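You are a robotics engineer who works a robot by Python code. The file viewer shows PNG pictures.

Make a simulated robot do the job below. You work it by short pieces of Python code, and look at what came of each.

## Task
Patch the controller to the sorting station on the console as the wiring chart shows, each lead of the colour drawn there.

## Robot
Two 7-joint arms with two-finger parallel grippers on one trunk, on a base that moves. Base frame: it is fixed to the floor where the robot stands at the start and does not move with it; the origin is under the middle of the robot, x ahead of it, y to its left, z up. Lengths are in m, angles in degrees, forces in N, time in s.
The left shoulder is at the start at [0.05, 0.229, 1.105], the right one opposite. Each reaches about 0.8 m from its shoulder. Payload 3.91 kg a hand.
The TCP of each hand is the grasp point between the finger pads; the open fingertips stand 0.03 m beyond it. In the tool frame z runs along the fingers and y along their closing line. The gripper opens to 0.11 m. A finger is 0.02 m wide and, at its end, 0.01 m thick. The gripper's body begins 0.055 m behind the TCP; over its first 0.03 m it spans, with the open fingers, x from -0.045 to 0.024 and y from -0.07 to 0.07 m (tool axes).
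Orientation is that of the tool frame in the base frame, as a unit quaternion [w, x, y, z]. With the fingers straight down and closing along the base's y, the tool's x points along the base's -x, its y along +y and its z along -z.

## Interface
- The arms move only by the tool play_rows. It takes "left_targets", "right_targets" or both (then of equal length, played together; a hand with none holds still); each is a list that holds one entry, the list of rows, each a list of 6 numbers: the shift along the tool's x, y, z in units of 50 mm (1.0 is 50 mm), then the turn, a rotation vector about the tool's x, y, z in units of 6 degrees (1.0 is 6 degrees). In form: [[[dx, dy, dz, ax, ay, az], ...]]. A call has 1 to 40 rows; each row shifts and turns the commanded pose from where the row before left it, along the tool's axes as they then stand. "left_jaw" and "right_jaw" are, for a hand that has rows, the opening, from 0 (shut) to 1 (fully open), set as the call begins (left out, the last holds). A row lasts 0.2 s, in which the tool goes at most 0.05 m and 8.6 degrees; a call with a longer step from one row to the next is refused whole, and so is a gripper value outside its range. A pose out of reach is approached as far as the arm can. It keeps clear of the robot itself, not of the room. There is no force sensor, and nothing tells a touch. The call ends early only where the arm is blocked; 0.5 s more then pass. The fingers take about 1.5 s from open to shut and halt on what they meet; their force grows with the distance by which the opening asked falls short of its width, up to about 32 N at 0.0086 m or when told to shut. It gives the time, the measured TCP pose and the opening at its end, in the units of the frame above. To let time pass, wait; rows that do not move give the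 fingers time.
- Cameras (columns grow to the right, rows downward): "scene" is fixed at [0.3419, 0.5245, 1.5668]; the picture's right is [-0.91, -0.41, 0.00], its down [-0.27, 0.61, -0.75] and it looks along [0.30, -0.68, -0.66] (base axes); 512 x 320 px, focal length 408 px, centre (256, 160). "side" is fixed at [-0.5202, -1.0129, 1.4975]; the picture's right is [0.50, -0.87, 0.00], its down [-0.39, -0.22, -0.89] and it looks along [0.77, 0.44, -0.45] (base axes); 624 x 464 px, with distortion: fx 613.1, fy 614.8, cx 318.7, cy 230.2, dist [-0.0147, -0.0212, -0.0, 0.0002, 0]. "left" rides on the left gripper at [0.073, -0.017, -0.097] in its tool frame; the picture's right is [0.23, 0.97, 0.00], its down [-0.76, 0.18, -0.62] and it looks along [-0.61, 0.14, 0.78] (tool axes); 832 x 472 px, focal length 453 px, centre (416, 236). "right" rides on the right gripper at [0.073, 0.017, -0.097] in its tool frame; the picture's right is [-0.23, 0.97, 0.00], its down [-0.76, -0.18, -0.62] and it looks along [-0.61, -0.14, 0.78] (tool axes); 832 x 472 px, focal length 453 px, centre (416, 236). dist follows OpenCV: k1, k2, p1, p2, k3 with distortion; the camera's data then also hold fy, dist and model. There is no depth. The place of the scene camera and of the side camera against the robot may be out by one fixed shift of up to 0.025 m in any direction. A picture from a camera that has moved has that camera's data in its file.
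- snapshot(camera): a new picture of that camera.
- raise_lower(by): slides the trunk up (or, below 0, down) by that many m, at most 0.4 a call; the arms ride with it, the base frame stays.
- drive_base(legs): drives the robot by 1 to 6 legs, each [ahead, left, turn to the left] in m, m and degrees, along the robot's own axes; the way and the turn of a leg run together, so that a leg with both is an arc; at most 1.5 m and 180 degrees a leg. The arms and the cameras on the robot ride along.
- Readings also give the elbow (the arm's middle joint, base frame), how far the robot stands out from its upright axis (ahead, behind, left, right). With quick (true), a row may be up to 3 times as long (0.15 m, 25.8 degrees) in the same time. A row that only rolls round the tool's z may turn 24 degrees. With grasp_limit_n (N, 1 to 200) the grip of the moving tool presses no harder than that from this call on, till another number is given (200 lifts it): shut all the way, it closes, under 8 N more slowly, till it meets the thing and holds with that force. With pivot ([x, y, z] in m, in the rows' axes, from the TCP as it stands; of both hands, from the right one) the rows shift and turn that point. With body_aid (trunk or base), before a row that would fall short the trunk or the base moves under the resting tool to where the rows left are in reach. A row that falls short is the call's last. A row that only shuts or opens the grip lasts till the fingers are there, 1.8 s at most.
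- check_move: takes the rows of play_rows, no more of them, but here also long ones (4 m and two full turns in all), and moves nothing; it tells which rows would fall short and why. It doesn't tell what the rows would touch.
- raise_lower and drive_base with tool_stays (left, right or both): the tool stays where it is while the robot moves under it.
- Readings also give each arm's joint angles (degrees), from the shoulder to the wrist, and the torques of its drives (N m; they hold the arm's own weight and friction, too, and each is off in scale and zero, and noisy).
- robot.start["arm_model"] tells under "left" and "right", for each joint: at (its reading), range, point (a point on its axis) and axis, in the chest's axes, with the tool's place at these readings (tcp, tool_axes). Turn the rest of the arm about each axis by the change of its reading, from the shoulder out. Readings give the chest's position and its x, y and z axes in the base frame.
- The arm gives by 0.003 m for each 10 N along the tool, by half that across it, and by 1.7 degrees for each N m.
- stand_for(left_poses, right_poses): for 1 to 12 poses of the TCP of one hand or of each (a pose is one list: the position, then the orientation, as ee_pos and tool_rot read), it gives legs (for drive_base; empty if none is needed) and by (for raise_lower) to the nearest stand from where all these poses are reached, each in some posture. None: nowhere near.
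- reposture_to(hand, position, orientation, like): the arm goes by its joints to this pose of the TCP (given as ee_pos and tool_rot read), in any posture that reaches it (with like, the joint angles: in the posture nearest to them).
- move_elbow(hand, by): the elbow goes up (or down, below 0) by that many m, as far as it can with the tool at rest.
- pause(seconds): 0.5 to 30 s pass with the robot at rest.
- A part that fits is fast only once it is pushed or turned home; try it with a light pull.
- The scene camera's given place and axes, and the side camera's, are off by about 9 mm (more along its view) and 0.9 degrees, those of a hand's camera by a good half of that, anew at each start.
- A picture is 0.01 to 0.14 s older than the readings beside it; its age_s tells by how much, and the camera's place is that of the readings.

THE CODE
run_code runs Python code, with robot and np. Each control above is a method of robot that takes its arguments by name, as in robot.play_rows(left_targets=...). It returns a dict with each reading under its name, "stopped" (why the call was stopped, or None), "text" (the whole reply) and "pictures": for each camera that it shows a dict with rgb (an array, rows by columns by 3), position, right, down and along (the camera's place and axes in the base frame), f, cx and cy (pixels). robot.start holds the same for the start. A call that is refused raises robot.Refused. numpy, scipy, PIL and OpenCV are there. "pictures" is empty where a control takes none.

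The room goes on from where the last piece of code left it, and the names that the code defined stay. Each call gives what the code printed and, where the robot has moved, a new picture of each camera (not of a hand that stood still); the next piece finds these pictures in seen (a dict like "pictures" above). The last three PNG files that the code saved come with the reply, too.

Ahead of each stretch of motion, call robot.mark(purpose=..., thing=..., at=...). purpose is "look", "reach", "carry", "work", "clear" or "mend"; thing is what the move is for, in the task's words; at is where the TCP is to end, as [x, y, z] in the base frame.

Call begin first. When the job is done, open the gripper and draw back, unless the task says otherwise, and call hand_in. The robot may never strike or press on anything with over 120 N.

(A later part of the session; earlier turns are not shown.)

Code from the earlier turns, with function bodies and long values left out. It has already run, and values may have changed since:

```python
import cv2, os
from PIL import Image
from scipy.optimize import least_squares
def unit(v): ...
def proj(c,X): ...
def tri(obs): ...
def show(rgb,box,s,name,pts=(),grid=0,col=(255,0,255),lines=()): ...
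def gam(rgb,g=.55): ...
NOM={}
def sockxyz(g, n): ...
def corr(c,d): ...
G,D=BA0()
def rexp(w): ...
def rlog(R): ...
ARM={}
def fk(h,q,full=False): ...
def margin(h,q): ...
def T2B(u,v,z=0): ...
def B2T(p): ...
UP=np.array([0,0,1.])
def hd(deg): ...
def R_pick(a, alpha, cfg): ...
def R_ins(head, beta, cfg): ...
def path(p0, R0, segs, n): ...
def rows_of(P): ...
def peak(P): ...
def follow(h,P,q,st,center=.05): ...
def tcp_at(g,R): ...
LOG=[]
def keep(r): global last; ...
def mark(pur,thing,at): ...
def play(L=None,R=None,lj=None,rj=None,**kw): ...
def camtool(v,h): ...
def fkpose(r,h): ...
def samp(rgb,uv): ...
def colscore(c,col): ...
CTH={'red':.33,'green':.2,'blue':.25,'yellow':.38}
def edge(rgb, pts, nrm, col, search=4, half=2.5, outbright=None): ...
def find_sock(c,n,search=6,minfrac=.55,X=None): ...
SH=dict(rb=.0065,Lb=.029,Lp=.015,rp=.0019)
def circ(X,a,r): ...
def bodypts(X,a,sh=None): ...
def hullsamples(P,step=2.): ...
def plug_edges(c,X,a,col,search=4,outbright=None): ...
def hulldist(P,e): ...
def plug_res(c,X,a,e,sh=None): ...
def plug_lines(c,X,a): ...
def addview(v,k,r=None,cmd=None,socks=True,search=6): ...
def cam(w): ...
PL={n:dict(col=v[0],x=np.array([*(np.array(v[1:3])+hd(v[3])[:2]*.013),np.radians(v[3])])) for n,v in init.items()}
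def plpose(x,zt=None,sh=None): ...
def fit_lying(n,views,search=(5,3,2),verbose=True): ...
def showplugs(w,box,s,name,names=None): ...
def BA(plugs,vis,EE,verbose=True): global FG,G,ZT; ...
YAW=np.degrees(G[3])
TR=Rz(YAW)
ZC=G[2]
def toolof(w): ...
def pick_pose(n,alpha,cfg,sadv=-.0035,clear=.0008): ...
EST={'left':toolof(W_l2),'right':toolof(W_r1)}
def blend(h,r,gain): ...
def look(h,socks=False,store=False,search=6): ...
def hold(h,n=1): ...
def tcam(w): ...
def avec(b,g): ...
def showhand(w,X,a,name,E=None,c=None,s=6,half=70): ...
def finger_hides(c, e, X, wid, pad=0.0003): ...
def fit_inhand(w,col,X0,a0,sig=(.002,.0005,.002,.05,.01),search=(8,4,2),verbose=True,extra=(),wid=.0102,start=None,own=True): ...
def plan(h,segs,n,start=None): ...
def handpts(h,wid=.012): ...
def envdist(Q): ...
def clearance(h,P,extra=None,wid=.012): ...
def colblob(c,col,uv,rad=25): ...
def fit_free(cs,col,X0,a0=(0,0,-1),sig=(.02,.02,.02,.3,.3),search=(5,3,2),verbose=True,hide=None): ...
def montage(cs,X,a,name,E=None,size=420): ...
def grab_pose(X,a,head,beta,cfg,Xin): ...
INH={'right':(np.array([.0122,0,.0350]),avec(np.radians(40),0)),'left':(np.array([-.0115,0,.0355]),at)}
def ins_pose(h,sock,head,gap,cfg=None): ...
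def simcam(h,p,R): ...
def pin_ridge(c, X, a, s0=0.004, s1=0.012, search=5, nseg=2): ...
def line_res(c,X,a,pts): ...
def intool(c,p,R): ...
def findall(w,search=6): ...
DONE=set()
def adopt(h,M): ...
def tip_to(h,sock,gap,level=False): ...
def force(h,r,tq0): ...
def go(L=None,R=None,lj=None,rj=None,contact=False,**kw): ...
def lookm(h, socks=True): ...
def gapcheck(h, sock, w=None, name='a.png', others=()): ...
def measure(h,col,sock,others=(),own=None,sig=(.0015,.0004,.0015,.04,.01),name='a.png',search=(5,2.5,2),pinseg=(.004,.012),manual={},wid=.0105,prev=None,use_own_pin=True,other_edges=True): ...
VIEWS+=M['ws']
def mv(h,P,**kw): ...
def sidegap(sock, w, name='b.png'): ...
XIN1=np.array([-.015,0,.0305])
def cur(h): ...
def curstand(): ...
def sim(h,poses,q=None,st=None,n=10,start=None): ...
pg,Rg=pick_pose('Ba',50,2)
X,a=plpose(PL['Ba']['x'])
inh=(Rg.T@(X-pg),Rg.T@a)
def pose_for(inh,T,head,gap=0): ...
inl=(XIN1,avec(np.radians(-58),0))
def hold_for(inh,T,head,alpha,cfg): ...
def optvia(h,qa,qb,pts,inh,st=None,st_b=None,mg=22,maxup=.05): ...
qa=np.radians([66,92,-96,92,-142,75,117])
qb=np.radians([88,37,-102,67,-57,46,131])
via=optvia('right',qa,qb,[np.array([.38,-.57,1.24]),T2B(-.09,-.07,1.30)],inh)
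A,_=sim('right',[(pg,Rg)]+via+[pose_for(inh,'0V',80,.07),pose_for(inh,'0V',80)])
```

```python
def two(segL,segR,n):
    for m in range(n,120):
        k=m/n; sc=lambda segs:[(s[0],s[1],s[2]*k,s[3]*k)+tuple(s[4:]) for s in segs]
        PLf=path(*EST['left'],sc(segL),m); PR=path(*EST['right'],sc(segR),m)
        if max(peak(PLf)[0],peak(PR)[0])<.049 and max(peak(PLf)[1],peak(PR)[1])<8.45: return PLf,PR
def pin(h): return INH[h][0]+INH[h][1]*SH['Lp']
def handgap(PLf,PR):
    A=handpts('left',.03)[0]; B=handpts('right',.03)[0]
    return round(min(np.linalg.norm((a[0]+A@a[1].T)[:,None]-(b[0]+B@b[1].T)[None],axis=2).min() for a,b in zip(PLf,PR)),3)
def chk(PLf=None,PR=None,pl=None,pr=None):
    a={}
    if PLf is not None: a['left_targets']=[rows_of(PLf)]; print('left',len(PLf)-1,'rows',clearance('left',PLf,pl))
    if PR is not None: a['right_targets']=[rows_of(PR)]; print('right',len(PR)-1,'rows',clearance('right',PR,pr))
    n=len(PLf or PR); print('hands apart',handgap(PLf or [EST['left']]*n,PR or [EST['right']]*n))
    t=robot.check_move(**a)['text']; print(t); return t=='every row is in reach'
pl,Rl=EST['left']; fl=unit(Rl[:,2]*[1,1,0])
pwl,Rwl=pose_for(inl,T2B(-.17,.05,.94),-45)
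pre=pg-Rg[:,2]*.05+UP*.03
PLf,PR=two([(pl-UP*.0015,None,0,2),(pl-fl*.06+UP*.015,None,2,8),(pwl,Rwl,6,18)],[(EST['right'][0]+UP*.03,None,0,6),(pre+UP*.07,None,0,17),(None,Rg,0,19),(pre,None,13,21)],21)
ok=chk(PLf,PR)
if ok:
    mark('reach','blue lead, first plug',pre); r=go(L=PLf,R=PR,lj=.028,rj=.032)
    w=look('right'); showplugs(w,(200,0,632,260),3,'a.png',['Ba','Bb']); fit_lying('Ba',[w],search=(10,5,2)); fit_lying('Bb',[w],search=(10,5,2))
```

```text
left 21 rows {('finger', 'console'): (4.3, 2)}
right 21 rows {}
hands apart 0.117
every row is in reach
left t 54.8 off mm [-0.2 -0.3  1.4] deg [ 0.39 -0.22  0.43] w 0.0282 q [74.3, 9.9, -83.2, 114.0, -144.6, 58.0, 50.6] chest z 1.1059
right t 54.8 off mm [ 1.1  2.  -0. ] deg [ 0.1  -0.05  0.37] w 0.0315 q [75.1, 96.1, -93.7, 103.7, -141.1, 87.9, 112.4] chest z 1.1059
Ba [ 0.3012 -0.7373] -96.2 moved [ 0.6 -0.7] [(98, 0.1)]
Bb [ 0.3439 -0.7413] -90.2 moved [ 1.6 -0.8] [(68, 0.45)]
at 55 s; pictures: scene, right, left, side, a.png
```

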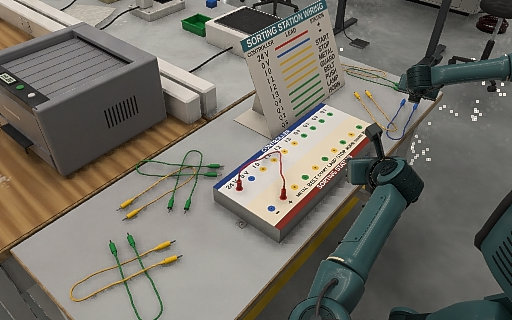

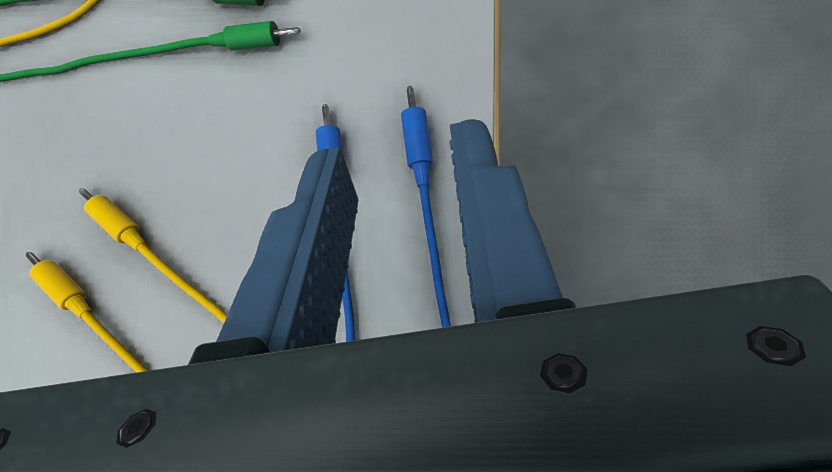

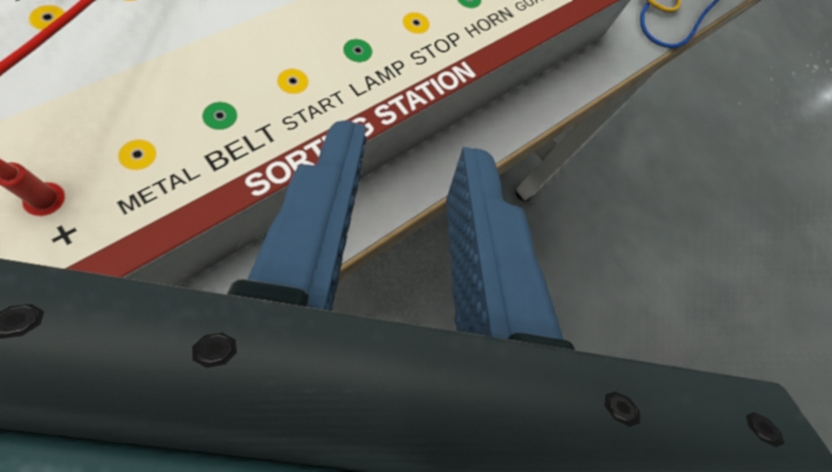

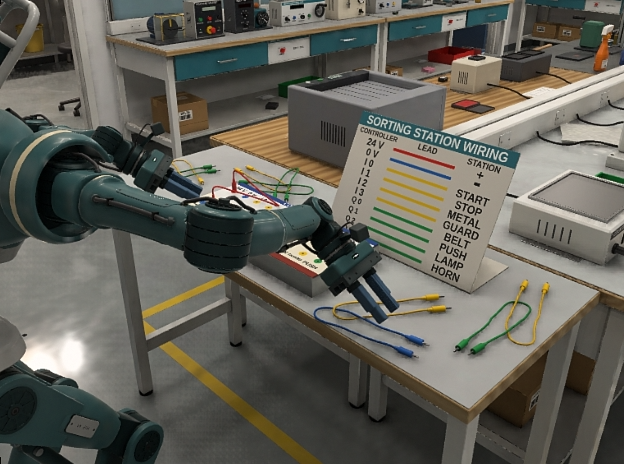

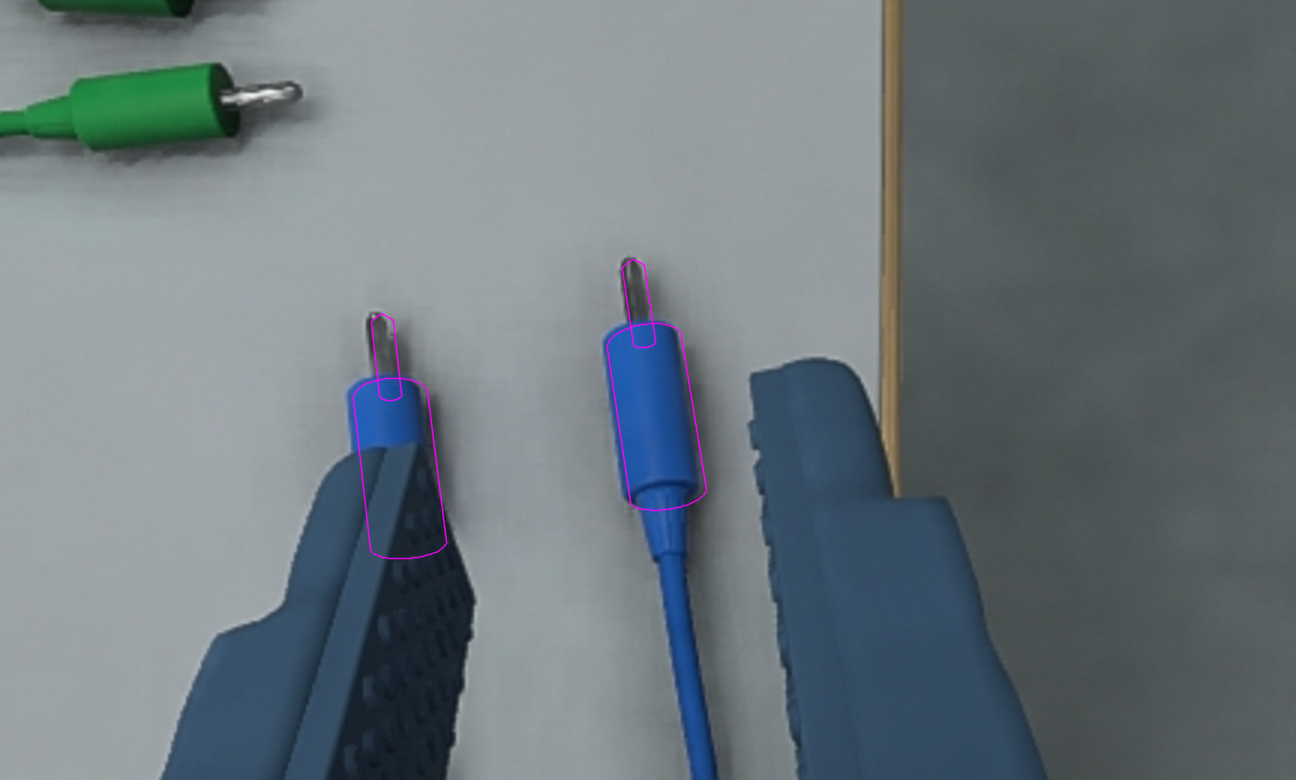

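```python
Wb0=w
pg,Rg=pick_pose('Ba',50,2,clear=.0001); X,a=plpose(PL['Ba']['x']); INH['right']=(Rg.T@(X-pg),Rg.T@a)
P=plan('right',[(pg+UP*.012,Rg,0,6),(pg,None,3,8)],8); print(clearance('right',P,wid=.032))
mark('reach','blue lead, first plug',pg); r=go(R=P)
w=look('right'); X1,a1,E=fit_inhand(w,'blue',*INH['right'],sig=(.003,.003,.003,.02,.05),wid=.032); print('planned',INH['right'][0]*1e3,'height over low corner',(Rg@(X1-[-.01,0,.03]))[2])
im0=showhand(w,X1,a1,None,E[0],half=90,s=4)
r=go(R=hold('right'),rj=0)
w=look('right'); X2,a2,E=fit_inhand(w,'blue',X1*[1,0,1],INH['right'][1],sig=(.002,.0005,.002,.02,.01))
Image.fromarray(np.hstack([im0,showhand(w,X2,a2,None,E[0],half=90,s=4)])).save('a.png')
```

```text
{('finger', 'table'): (0.1, 8)}
right t 56.9 off mm [-0.5  0.5 -0.6] deg [ 0.07  0.1  -0.15] w 0.0315 q [69.0, 91.4, -98.7, 91.3, -141.8, 75.7, 116.8] chest z 1.1059
in hand X mm [ 4.08 -0.35 38.13] beta,gam [39.  -0.5] sd [0.18 0.06 0.28] [0.9 0.2] tip [13.21 -0.46 49.4 ] [(99, 0.1)]
planned [ 4.941   0.     38.8139] height over low corner 0.005562668675465877
right t 57.6 off mm [-0.4  0.4  0. ] deg [ 0.05  0.07 -0.11] w 0.0102 q [69.0, 91.4, -98.6, 91.3, -141.9, 75.8, 116.9] chest z 1.106
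in hand X mm [ 4.49  0.89 37.19] beta,gam [39.3  0.4] sd [0.43 0.17 0.86] [1.1 0.5] tip [13.68  0.98 48.41] [(25, 0.14)]
at 58 s; pictures: scene, right, side, a.png
```

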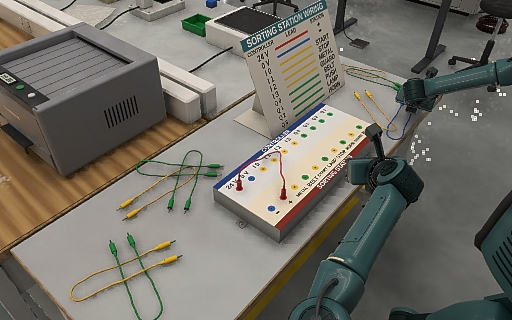

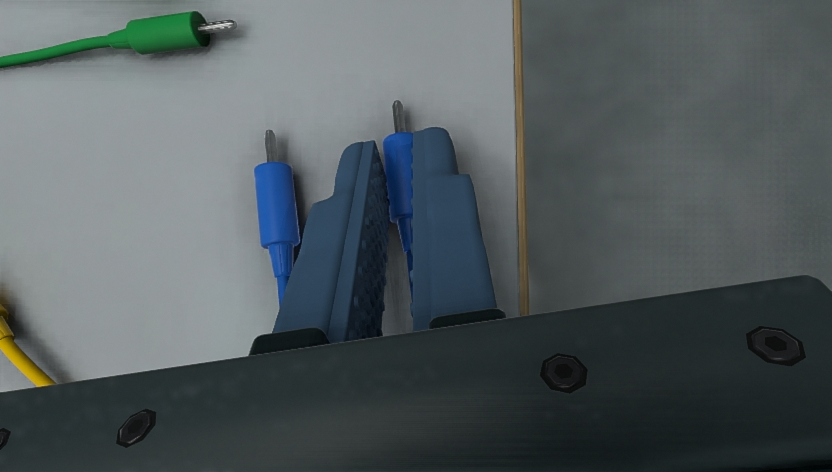

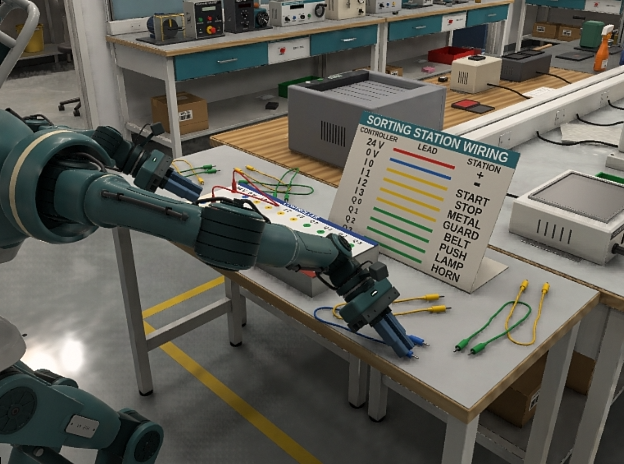

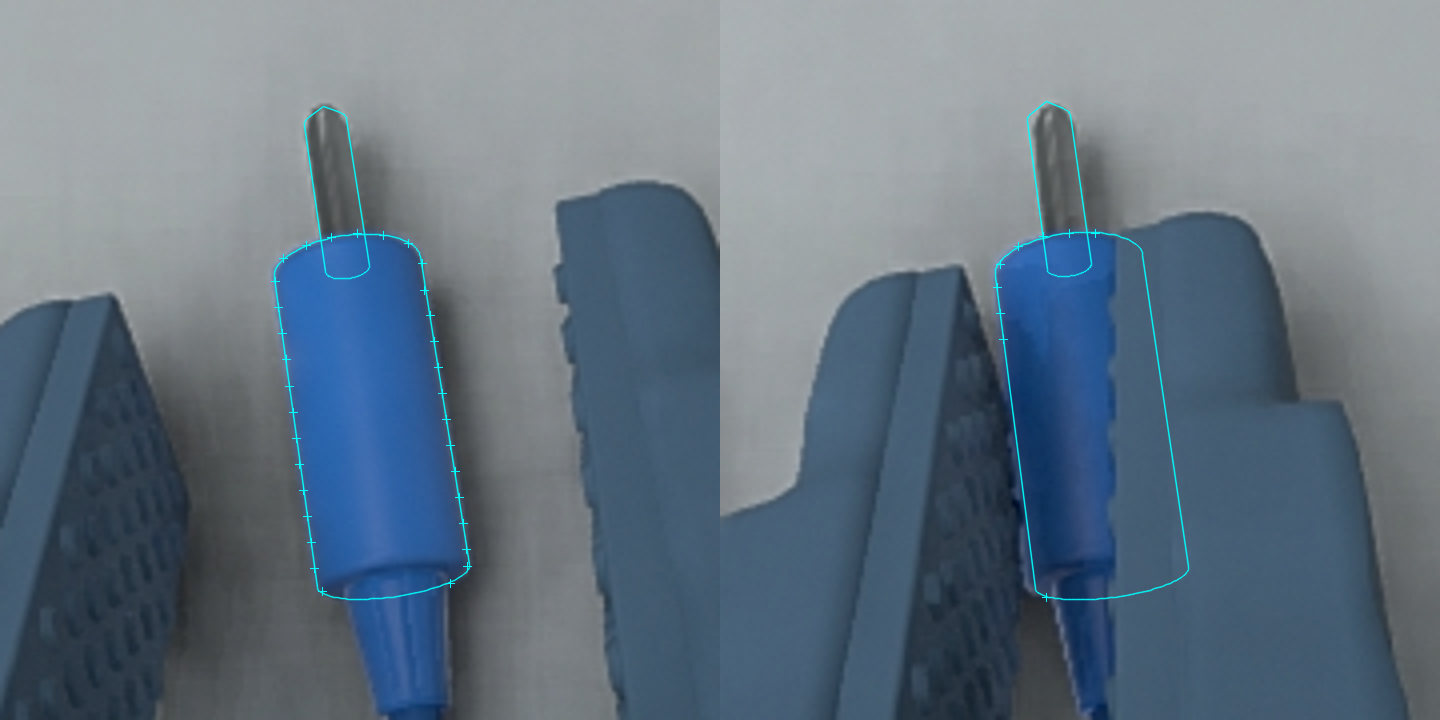

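```python
INH['right']=(np.array([.0043,.0005,.0378]),avec(np.radians(39.3),0))
p0,R0=EST['right']; (pv1,Rv1),(pv2,Rv2)=via
P=plan('right',[(np.r_[p0[:2],pv1[2]+.015],None,0,22),(None,Rv1,2,20),(pv1+UP*.015,None,2,16)],22)
if chk(None,P,pr=pin('right')):
    mark('carry','blue lead',P[-1][0]); r=go(R=P)
```

```text
right 22 rows {('finger', 'table'): (-0.1, 0), ('pin', 'table'): (5.7, 0)}
hands apart 0.283
every row is in reach
right t 62.4 off mm [1.3 2.2 0.7] deg [-0.27  0.13 -0.07] w 0.0102 q [106.6, 92.0, -46.3, 102.4, -103.5, 96.8, 103.4] chest z 1.1058
at 62 s; pictures: scene, right, side
```

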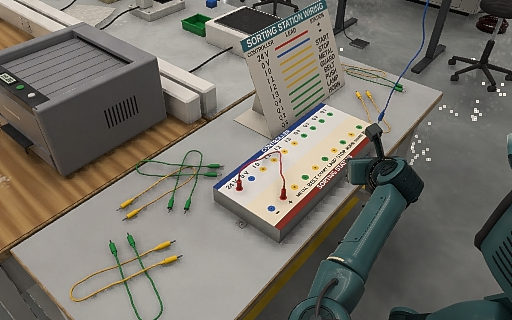

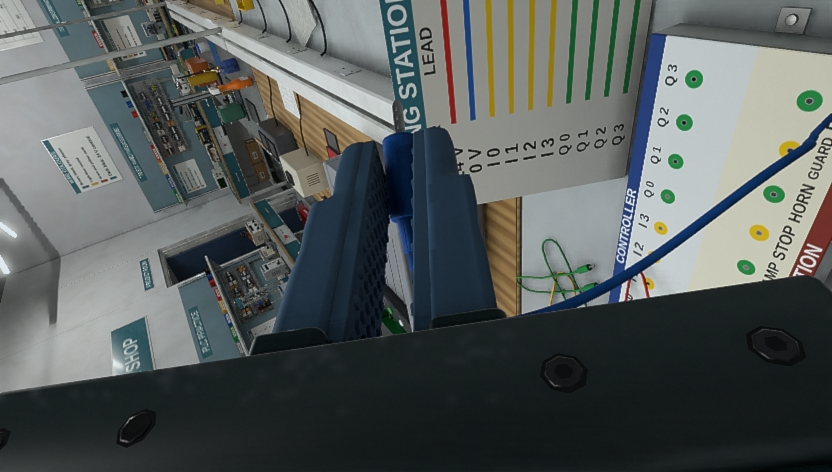

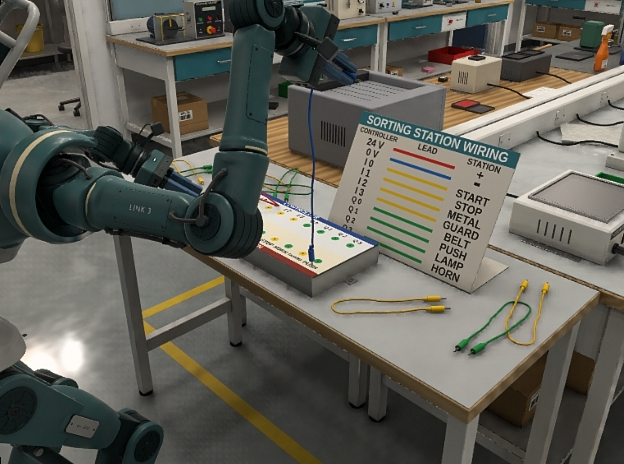

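```python
pv2b=pv2+TR@np.array([.03,-.02,-.015])
P=plan('right',[(pv2b,Rv2,0,13)],13)
if chk(None,P):
    mark('carry','blue lead',pv2b); r=go(R=P)
def settle(cams=('scene','side'),col='blue',tmax=6):
    prev=None
    for i in range(tmax):
        ims=[robot.snapshot(camera=k)['pictures'][k]['rgb'] for k in cams]; ms=[colscore(cv2.GaussianBlur(im,(3,3),0),col)>CTH[col]+.1 for im in ims]
        if prev is not None:
            ch=[int((cv2.erode((a^b).astype(np.uint8),np.ones((2,2),np.uint8))).sum()) for a,b in zip(ms,prev)]; print('change',ch)
        prev=ms; keep(robot.pause(seconds=.9))
        if i>=2: break
keep(robot.pause(seconds=2.))
```

```text
right 13 rows {}
hands apart 0.252
every row is in reach
right t 67.8 off mm [ 0.  -0.1 -1.6] deg [ 0.03  0.28 -0.06] w 0.0102 q [109.5, 65.5, -46.4, 91.4, -82.3, 99.1, 131.9] chest z 1.1057
at 70 s; pictures: scene, right, side
```

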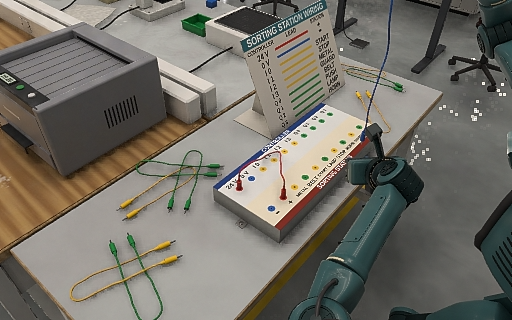

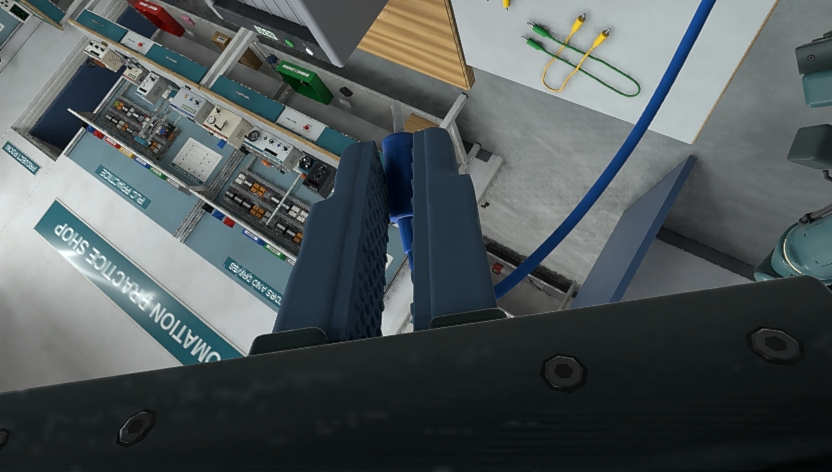

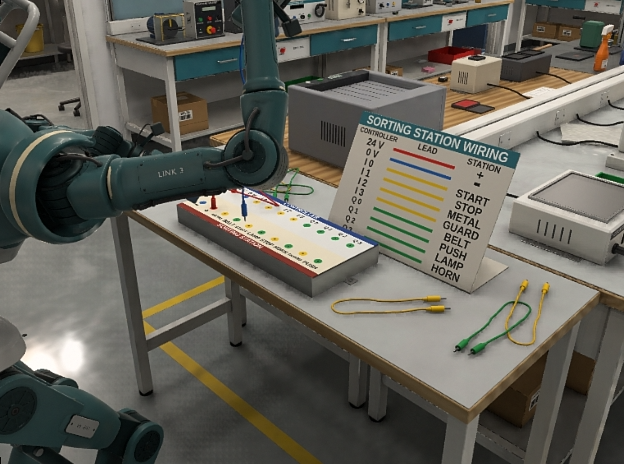

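```python
wl=look('left',socks=True); ws=look('scene'); wi=look('side')
Image.fromarray(wl['c']['rgb']).save('a.png')
Image.fromarray(np.hstack([show(gam(ws['c']['rgb'],.7),(320,100,400,180),6,None,grid=10),show(gam(wi['c']['rgb'],.7),(205,170,285,250),6,None,grid=10)])).save('b.png')
```

```text
left sees ['I0', 'METAL', 'BELT', 'START', 'LAMP', 'STOP'] mean shift px [1.3 1. ]
at 71 s; pictures: a.png, b.png
```

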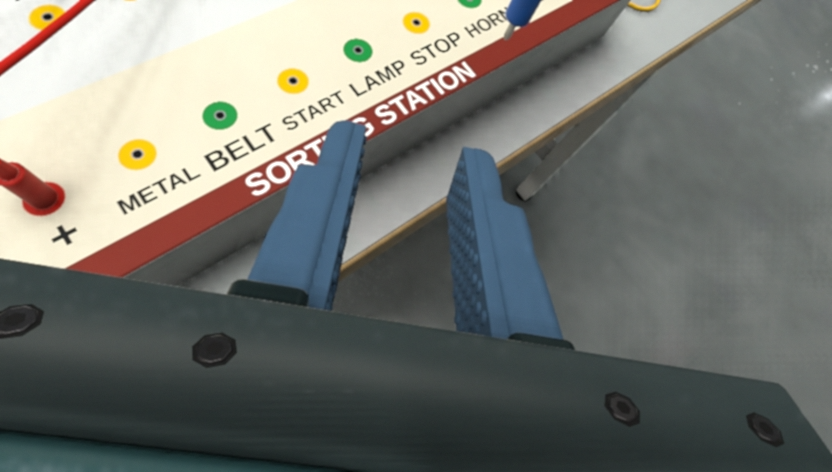

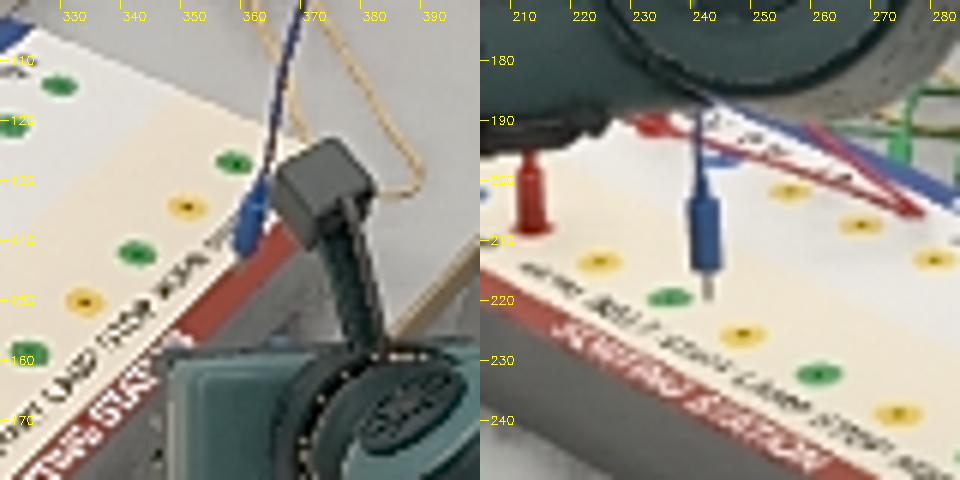

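```python
def fixview(w):
    if w['k'] in NOM and w['socks']:
        o=least_squares(lambda d:np.concatenate([d/([.0012]*3+[.004]*3)]+[(proj(corr(corr(w['c'],d),D[w['k']]),sockxyz(G,n))-q[0])/(.25 if q[2]>.8 else .6) for n,q in w['socks'].items()]),np.zeros(6),x_scale=.001,loss='soft_l1'); w['d']=o.x
    return cam(w)
cs=[fixview(wl),cam(ws),cam(wi)]
Xc,e=tri([(cs[1],np.array([361.5,138.])),(cs[2],np.array([242.5,209]))]); print(Xc,e,proj(cs[0],Xc))
XB,aB,E=fit_free(cs,'blue',Xc-UP*.012); montage(cs,XB,aB,'a.png')
print('A',B2T(EST['right'][0]+EST['right'][1]@INH['right'][0]))
Image.fromarray(np.hstack([show(gam(ws['c']['rgb'],.7),(220,120,330,220),6,None,grid=10),show(gam(wi['c']['rgb'],.7),(190,150,300,250),6,None,grid=10)])).save('b.png')
X,e=tri([(cs[1],np.array([281,151.])),(cs[2],np.array([278.5,205.5]))]); print('red apex',B2T(X),e)
```

```text
[ 0.4106 -0.2979  0.9422] [array([-0.1148, -0.2266]), array([-0.205 ,  0.2137])] [527.7975  -4.776 ]
plug [ 0.4108 -0.2988  0.9301] T [-0.1229 -0.0536  0.9301] dir(T) [ 0.036 -0.02  -0.999] sd [0.12 0.47 0.29] [0.9 2.1] [(40, 0.2), (20, 0.3), (23, 0.14)]
A [-0.0613 -0.0907  1.2851]
red apex [0.0531 0.0375 0.8632] [array([-0.4119, -0.9296]), array([-0.7229,  0.8434])]
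at 71 s; pictures: a.png, b.png
```

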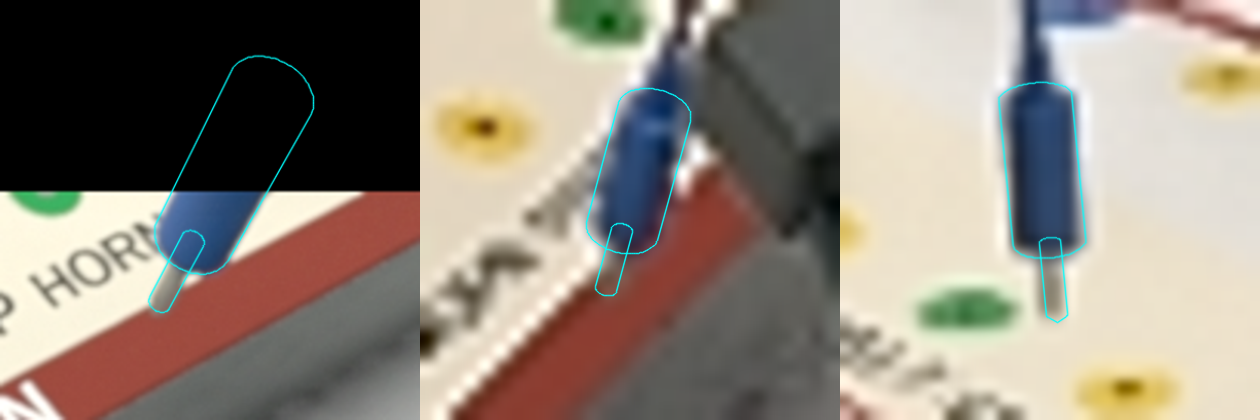

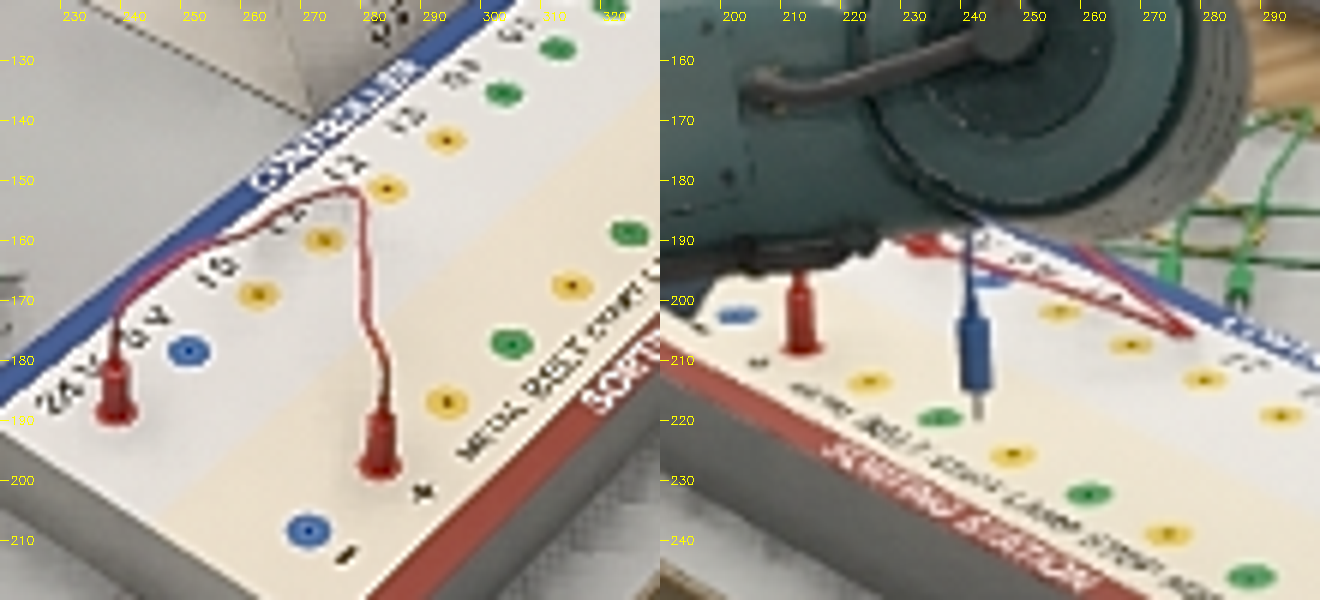

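```python
VIEWS.append(wl)
pb,Rb=grab_pose(XB,unit(aB*.7-UP*.3),-45,58,1,XIN1)
P=plan('left',[(pb-hd(-45+YAW)*.035,Rb,0,7),(pb,None,3,10)],10)
if chk(P,None):
    mark('reach','blue lead, second plug',pb); r=go(L=P,lj=.036)
    w=look('left',socks=True); p,R=EST['left']; ex=[intool(cam(look(k)),p,R) for k in('side',)]
    Xg,ag,E=fit_inhand(w,'blue',XIN1,Rb.T@aB,sig=(.002,.003,.002,.04,.05),wid=.036,search=(10,5,2))
    showhand(w,Xg,ag,'a.png',E[0],half=90,s=4)
```

```text
left 10 rows {}
hands apart 0.195
every row is in reach
left t 73.3 off mm [-0.4  0.8  1.1] deg [ 0.23 -0.12  0.35] w 0.0365 q [73.4, -9.7, -85.1, 89.7, -148.1, 52.3, 49.2] chest z 1.1069
   left sees ['I2', 'I3', 'Q0', 'START', 'LAMP', 'HORN', 'GUARD', 'PUSH'] mean shift px [-2.1  0.1]
in hand X mm [-17.34  -2.79  30.4 ] beta,gam [-58.8  -1.3] sd [0.31 0.06 0.39] [0.4 0.2] tip [-29.74  -3.11  37.92] [(101, 0.18)]
at 73 s; pictures: scene, left, side, a.png
```

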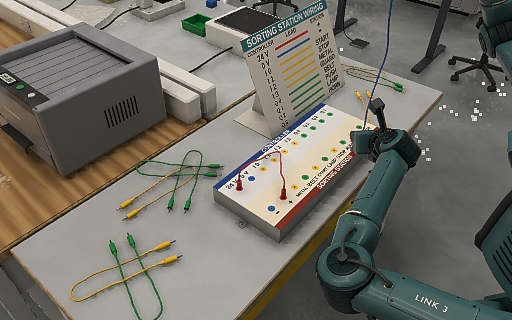

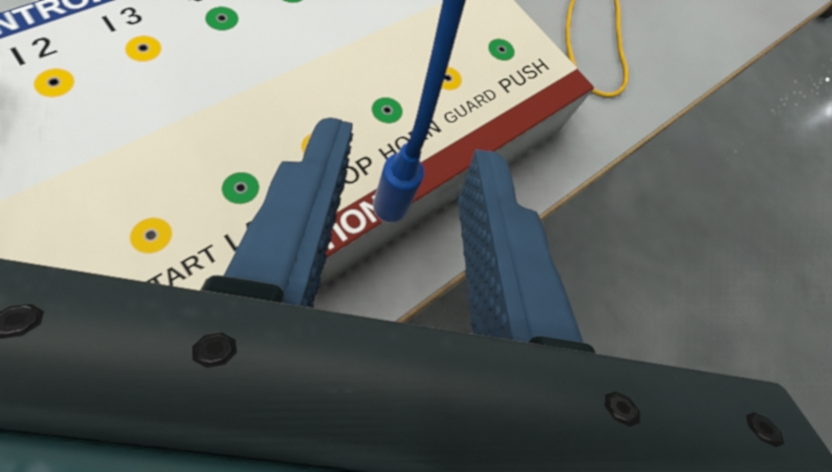

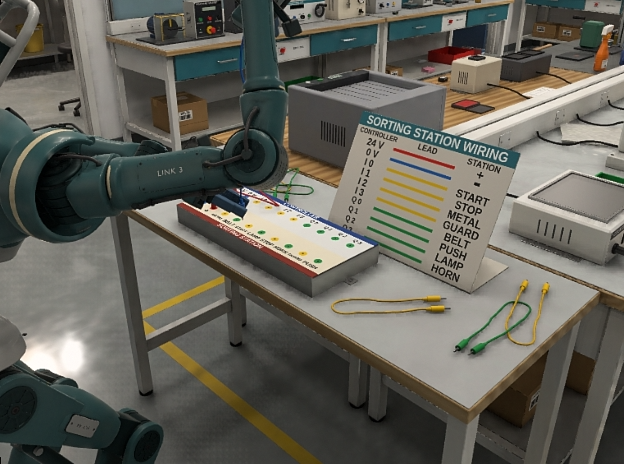

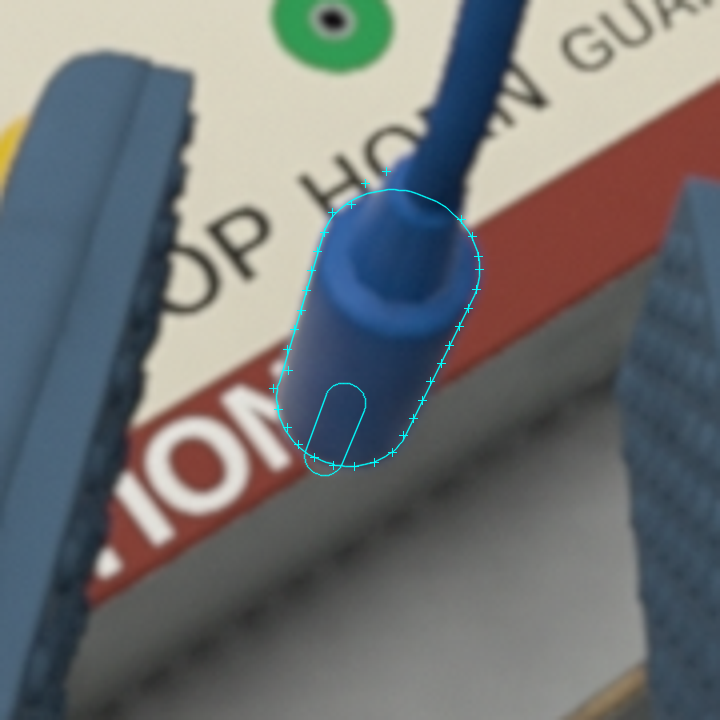

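```python
CTH['blue']=.36
r=go(L=hold('left'),lj=0)
w=look('left'); Xl,al,E=fit_inhand(w,'blue',Xg*[1,0,1]+[0,-.0005,0],unit(ag*[1,0,1]),sig=(.001,.0004,.001,.02,.01)); INH['left']=(Xl,al)
showhand(w,Xl,al,'b.png',E[0],half=80,s=3)
def span(PLf,PR):
    d=[np.linalg.norm((a[0]+a[1]@(INH['left'][0]-INH['left'][1]*.05))-(b[0]+b[1]@(INH['right'][0]-INH['right'][1]*.05))) for a,b in zip(PLf,PR)]
    return np.round(d[::2],2)
pf,Rf=ins_pose('left','-',-35,SH['Lp']+.004); pm,_=ins_pose('left',T2B(-.115,.225,.905),-35,0)
pv,Rv=ins_pose('right',T2B(.055,-.05,.94),85,0)
PLf,PR=two([(pm,Rf,2,16),(pf+UP*.012,None,12,19),(pf,None,16,21)],[(pv,Rv,0,15)],22)
print(span(PLf,PR))
if chk(PLf,PR,pin('left'),pin('right')) and r['left_width']>.009:
    mark('carry','blue lead to -',pf); r=go(L=PLf,R=PR)
    M=measure('left','blue','-',['right'])
```

```text
left t 74.1 off mm [-0.3  0.6  0.8] deg [ 0.08 -0.04  0.2 ] w 0.0107 q [73.4, -9.7, -85.1, 89.7, -148.1, 52.3, 49.2] chest z 1.1069
in hand X mm [-17.73  -0.43  30.57] beta,gam [-58.4  -0.1] sd [0.53 0.12 0.71] [0.6 0.5] tip [-30.09  -0.44  38.16] [(28, 0.15)]
[0.35 0.33 0.31 0.26 0.23 0.25 0.29 0.31 0.3  0.29 0.29 0.29]
left 22 rows {('pin', 'console'): (4.0, 21)}
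right 22 rows {}
hands apart 0.156
every row is in reach
left t 78.6 off mm [ 0.2  0.7 -2. ] deg [-0.23 -0.06 -0.02] w 0.0107 q [71.2, 26.0, -86.2, 97.0, -138.4, 34.6, 37.4] chest z 1.1064
right t 78.6 off mm [0.7 0.4 1.5] deg [-0.26 -0.08  0.01] w 0.0104 q [76.1, 55.3, -61.8, 62.1, -69.7, 83.6, 115.6] chest z 1.1064
   left sees ['METAL', 'BELT', 'START', 'LAMP', 'STOP'] mean shift px [2.1 1.4]
   right sees ['0V', 'I0', 'I1', 'I2', '-', 'METAL', 'BELT'] mean shift px [ 1.9 -0.6]
left - tip-socket (u,v,z) mm [-0.43  1.35  4.19] sd [0.32 0.59 0.26] tilt(T) deg [-1.6  1.3]
   in hand [-17.73  -0.96  28.97] [-60.5  -0.1] tool off [ 0.5 -0.7 -0.1] edges [17, 23] pins [[], [(121, 1.04, -0.37), (76, 1.03, 0.0)]]
at 79 s; pictures: scene, right, left, side, b.png, a.png
```

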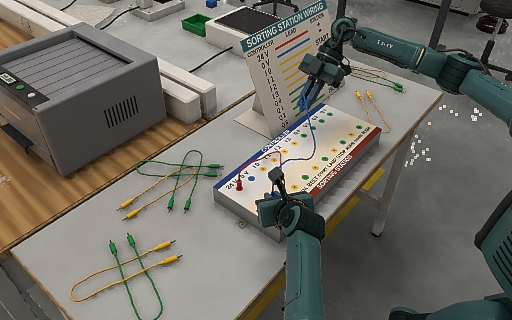

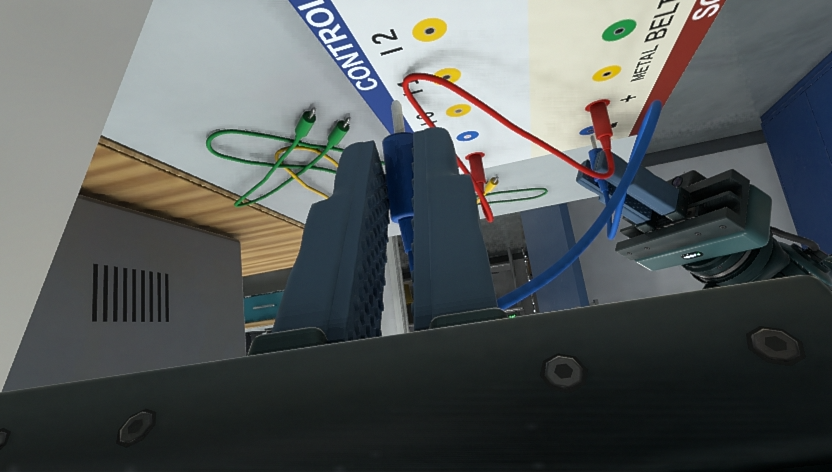

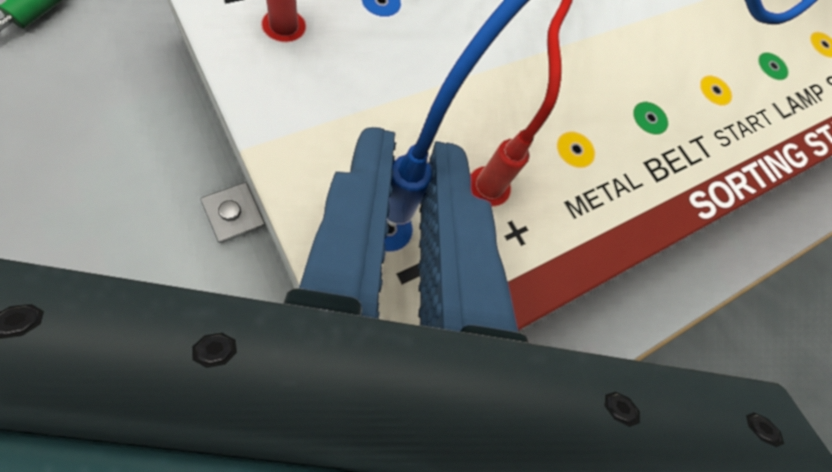

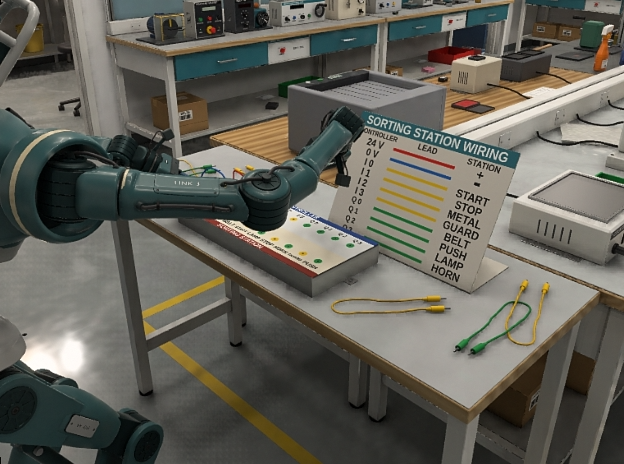

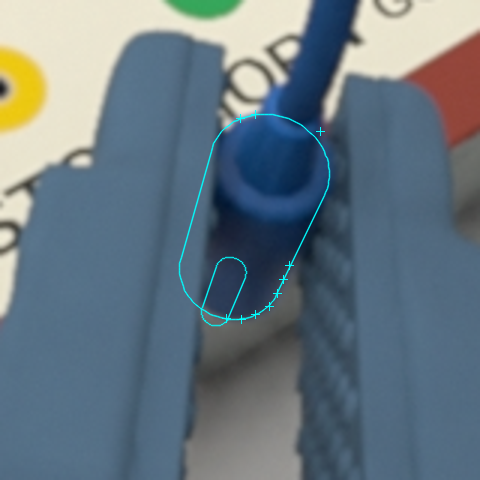

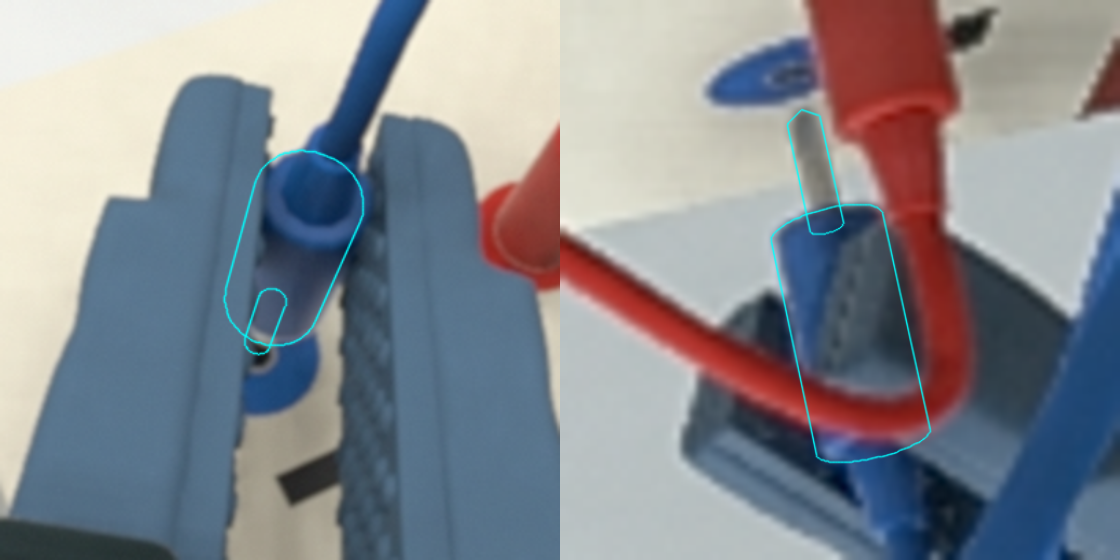

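```python
def seat(h,col,sock,M,other=None,level=.5,over=.009,name='a.png'):
    adopt(h,M); z0=last[h+'_ee_pos'][2]; zt0=M['tip'][2]-ZC; tq0=np.array(last[h+'_joint torques']); pz0=EST[h][0][2]
    p1,R1=tip_to(h,sock,0.,level=level); pn=p1-UP*SH['Lp']
    mark('work','%s plug into %s'%(col,sock),pn)
    P=plan(h,[(p1+UP*.002,R1,0,2.5),(p1-UP*.005,None,1.5,5)],5); r=mv(h,P,contact=True)
    lag=(pz0-P[-1][0][2])-(z0-r[h+'_ee_pos'][2]); F=force(h,r,tq0); print(' in the mouth: lag mm',round(lag*1e3,1),'force',F)
    if lag>.003 and F[2]<-4 or r['stopped']: print('NOT IN'); return False
    P=plan(h,[(pn-UP*over,None,0,5)],6); r=mv(h,P,contact=True); F=force(h,r,tq0); zs=r[h+'_ee_pos'][2]
    left=(pz0-pn[2])-(z0-zs); print(' pressed: left to go mm',round(left*1e3,1),'force',F)
    g,_=gapcheck(h,sock,name=None)
    if min(g,left+.0005)>.0009 and F[2]>-20:
        P=plan(h,[(pn-UP*(over+.004),None,0,3)],4); r=mv(h,P,contact=True); F=force(h,r,tq0); zs=r[h+'_ee_pos'][2]; left=(pz0-pn[2])-(z0-zs)
        print(' pressed more: left to go mm',round(left*1e3,1),'force',F); g,_=gapcheck(h,sock,name=None)
    if min(g,left)>.0015: print('NOT HOME'); gapcheck(h,sock,name=name); return False
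    mark('work','light pull on the %s plug in %s'%(col,sock),pn+UP*.002)
    P=plan(h,[(pn+UP*.002,None,0,3)],3); r=mv(h,P,contact=True); rise=r[h+'_ee_pos'][2]-zs
    print(' pulled: rise mm',round(rise*1e3,1),'force',force(h,r,tq0))
    g,_=gapcheck(h,sock,name='g.png'); im=np.array(Image.open('g.png').resize((1000,500))); os.remove('g.png')
    if other: im=np.vstack([im,sidegap(sock,look(other,socks=True),name=None)])
    Image.fromarray(im).resize((800,im.shape[0]*4//5)).save(name)
    if rise<.0012: DONE.add(sock); return True
    print('CAME LOOSE?'); return False
VIEWS+=M['ws']
seat('left','blue','-',M,'right')
```

```text
left t 80.0 off mm [ 0.4  1.3 -0.1] deg [-0.11  0.15  0.05] w 0.0107 q [69.3, 26.1, -85.7, 96.7, -140.7, 33.5, 37.8] chest z 1.1064
 in the mouth: lag mm 1.3 force [ 0.3 -3.5 -3.5]
left t 81.3 off mm [-1.1  2.5  8.7] deg [-0.6  -0.42 -0.11] w 0.0107 q [67.2, 26.0, -85.3, 95.9, -143.0, 32.2, 37.8] chest z 1.1061
 pressed: left to go mm 1.1 force [ -2.4  -3.9 -12.4]
   left sees ['METAL', 'BELT', 'START', 'LAMP'] mean shift px [1.6 2. ]
left - gap mm -2.42 lateral [0.38 0.15] by ['METAL', 'BELT', 'START', 'LAMP'] cost 3.6
left t 82.1 off mm [-0.6  2.2 -2. ] deg [-0.07  0.24  0.02] w 0.0107 q [67.9, 25.9, -85.5, 95.9, -141.5, 33.0, 37.3] chest z 1.1062
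 pulled: rise mm 0.3 force [-1.4 -2.2  1.3]
   left sees ['METAL', 'BELT', 'START', 'LAMP'] mean shift px [0.3 1.2]
left - gap mm -2.26 lateral [0.43 0.24] by ['METAL', 'BELT', 'START', 'LAMP'] cost 4.8
   right sees ['0V', 'I0', 'I1', 'I2', 'METAL', 'BELT'] mean shift px [2.7 0.4]
at 82 s; pictures: scene, left, side, a.png
```

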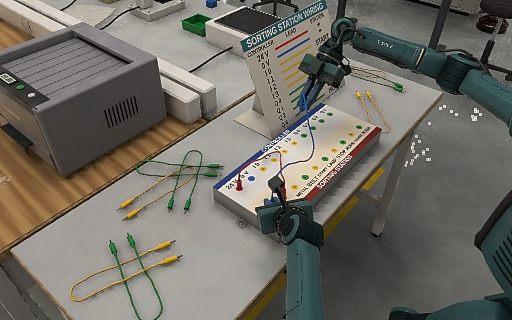

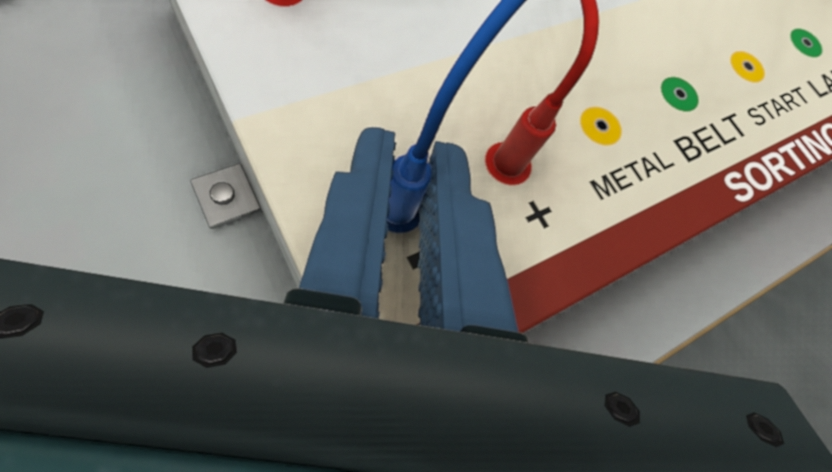

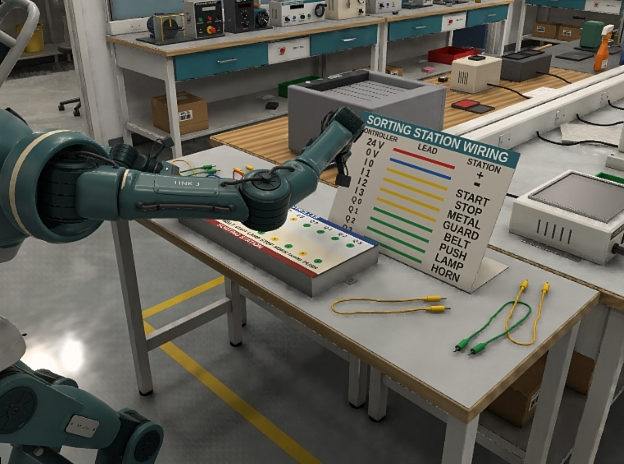

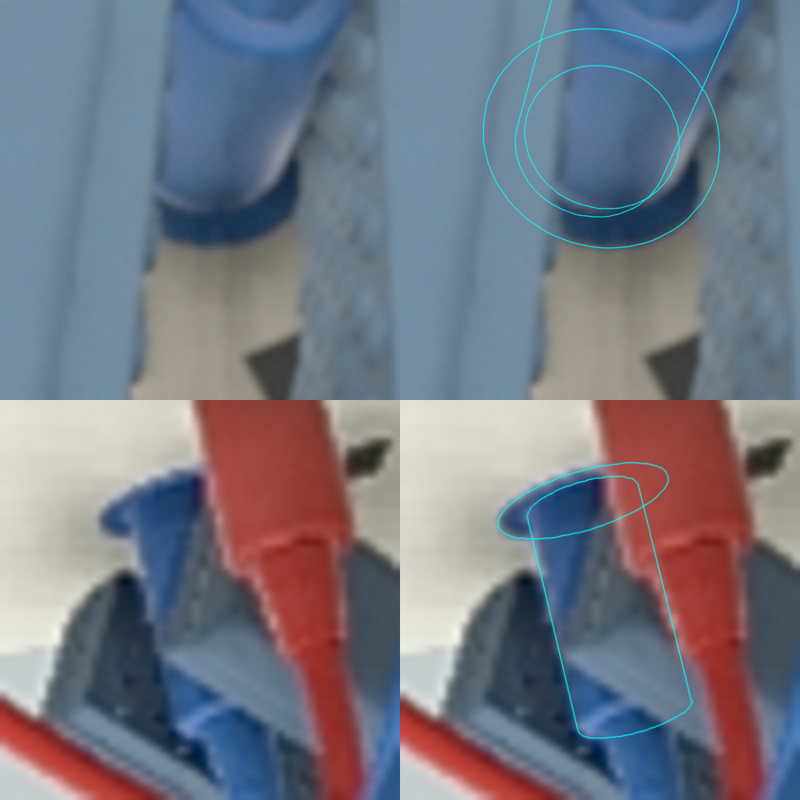

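```python
print([ (r_['clock'],r_['left_ee_pos']) for r_ in LOG[-4:]])
pn=EST['left'][0]-UP*.002; zs=LOG[-2]['left_ee_pos'][2]; tq0=np.array(LOG[-4]['left_joint torques'])
mark('work','blue plug into -',pn)
r=mv('left',plan('left',[(pn-UP*.013,None,0,3)],4),contact=True); print(r['left_ee_pos'][2]-zs,force('left',r,tq0))
gapcheck('left','-',name=None)
r=mv('left',plan('left',[(pn+UP*.002,None,0,3)],3),contact=True); print(r['left_ee_pos'][2]-zs,force('left',r,tq0))
gapcheck('left','-',name=None);
```

```text
[(78.6, [0.5411, -0.0541, 0.8978]), (80.0, [0.5414, -0.0548, 0.8896]), (81.3, [0.5399, -0.0536, 0.8799]), (82.1, [0.5404, -0.0539, 0.8802])]
left t 83.0 off mm [-1.2  2.5 12.6] deg [-0.65 -0.62  0.08] w 0.0107 q [66.7, 25.9, -84.8, 95.7, -143.1, 32.0, 37.2] chest z 1.1058
-9.999999999998899e-05 [ -2.   -5.1 -17. ]
   left sees ['METAL', 'BELT', 'START', 'LAMP'] mean shift px [0.1 0.4]
left - gap mm -2.38 lateral [0.37 0.18] by ['METAL', 'BELT', 'START', 'LAMP'] cost 3.4
left t 84.0 off mm [ 0.2  1.5 -3.8] deg [ 0.18  0.51 -0.19] w 0.0107 q [68.8, 25.8, -86.2, 96.0, -141.1, 33.1, 37.9] chest z 1.1044
-0.0015000000000000568 [ 1.1 -5.2  2.2]
   left sees ['METAL', 'BELT', 'START', 'LAMP'] mean shift px [0.3 2.3]
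left - gap mm -2.42 lateral [0.48 0.07] by ['METAL', 'BELT', 'START', 'LAMP'] cost 3.2
at 84 s; pictures: scene, side
```

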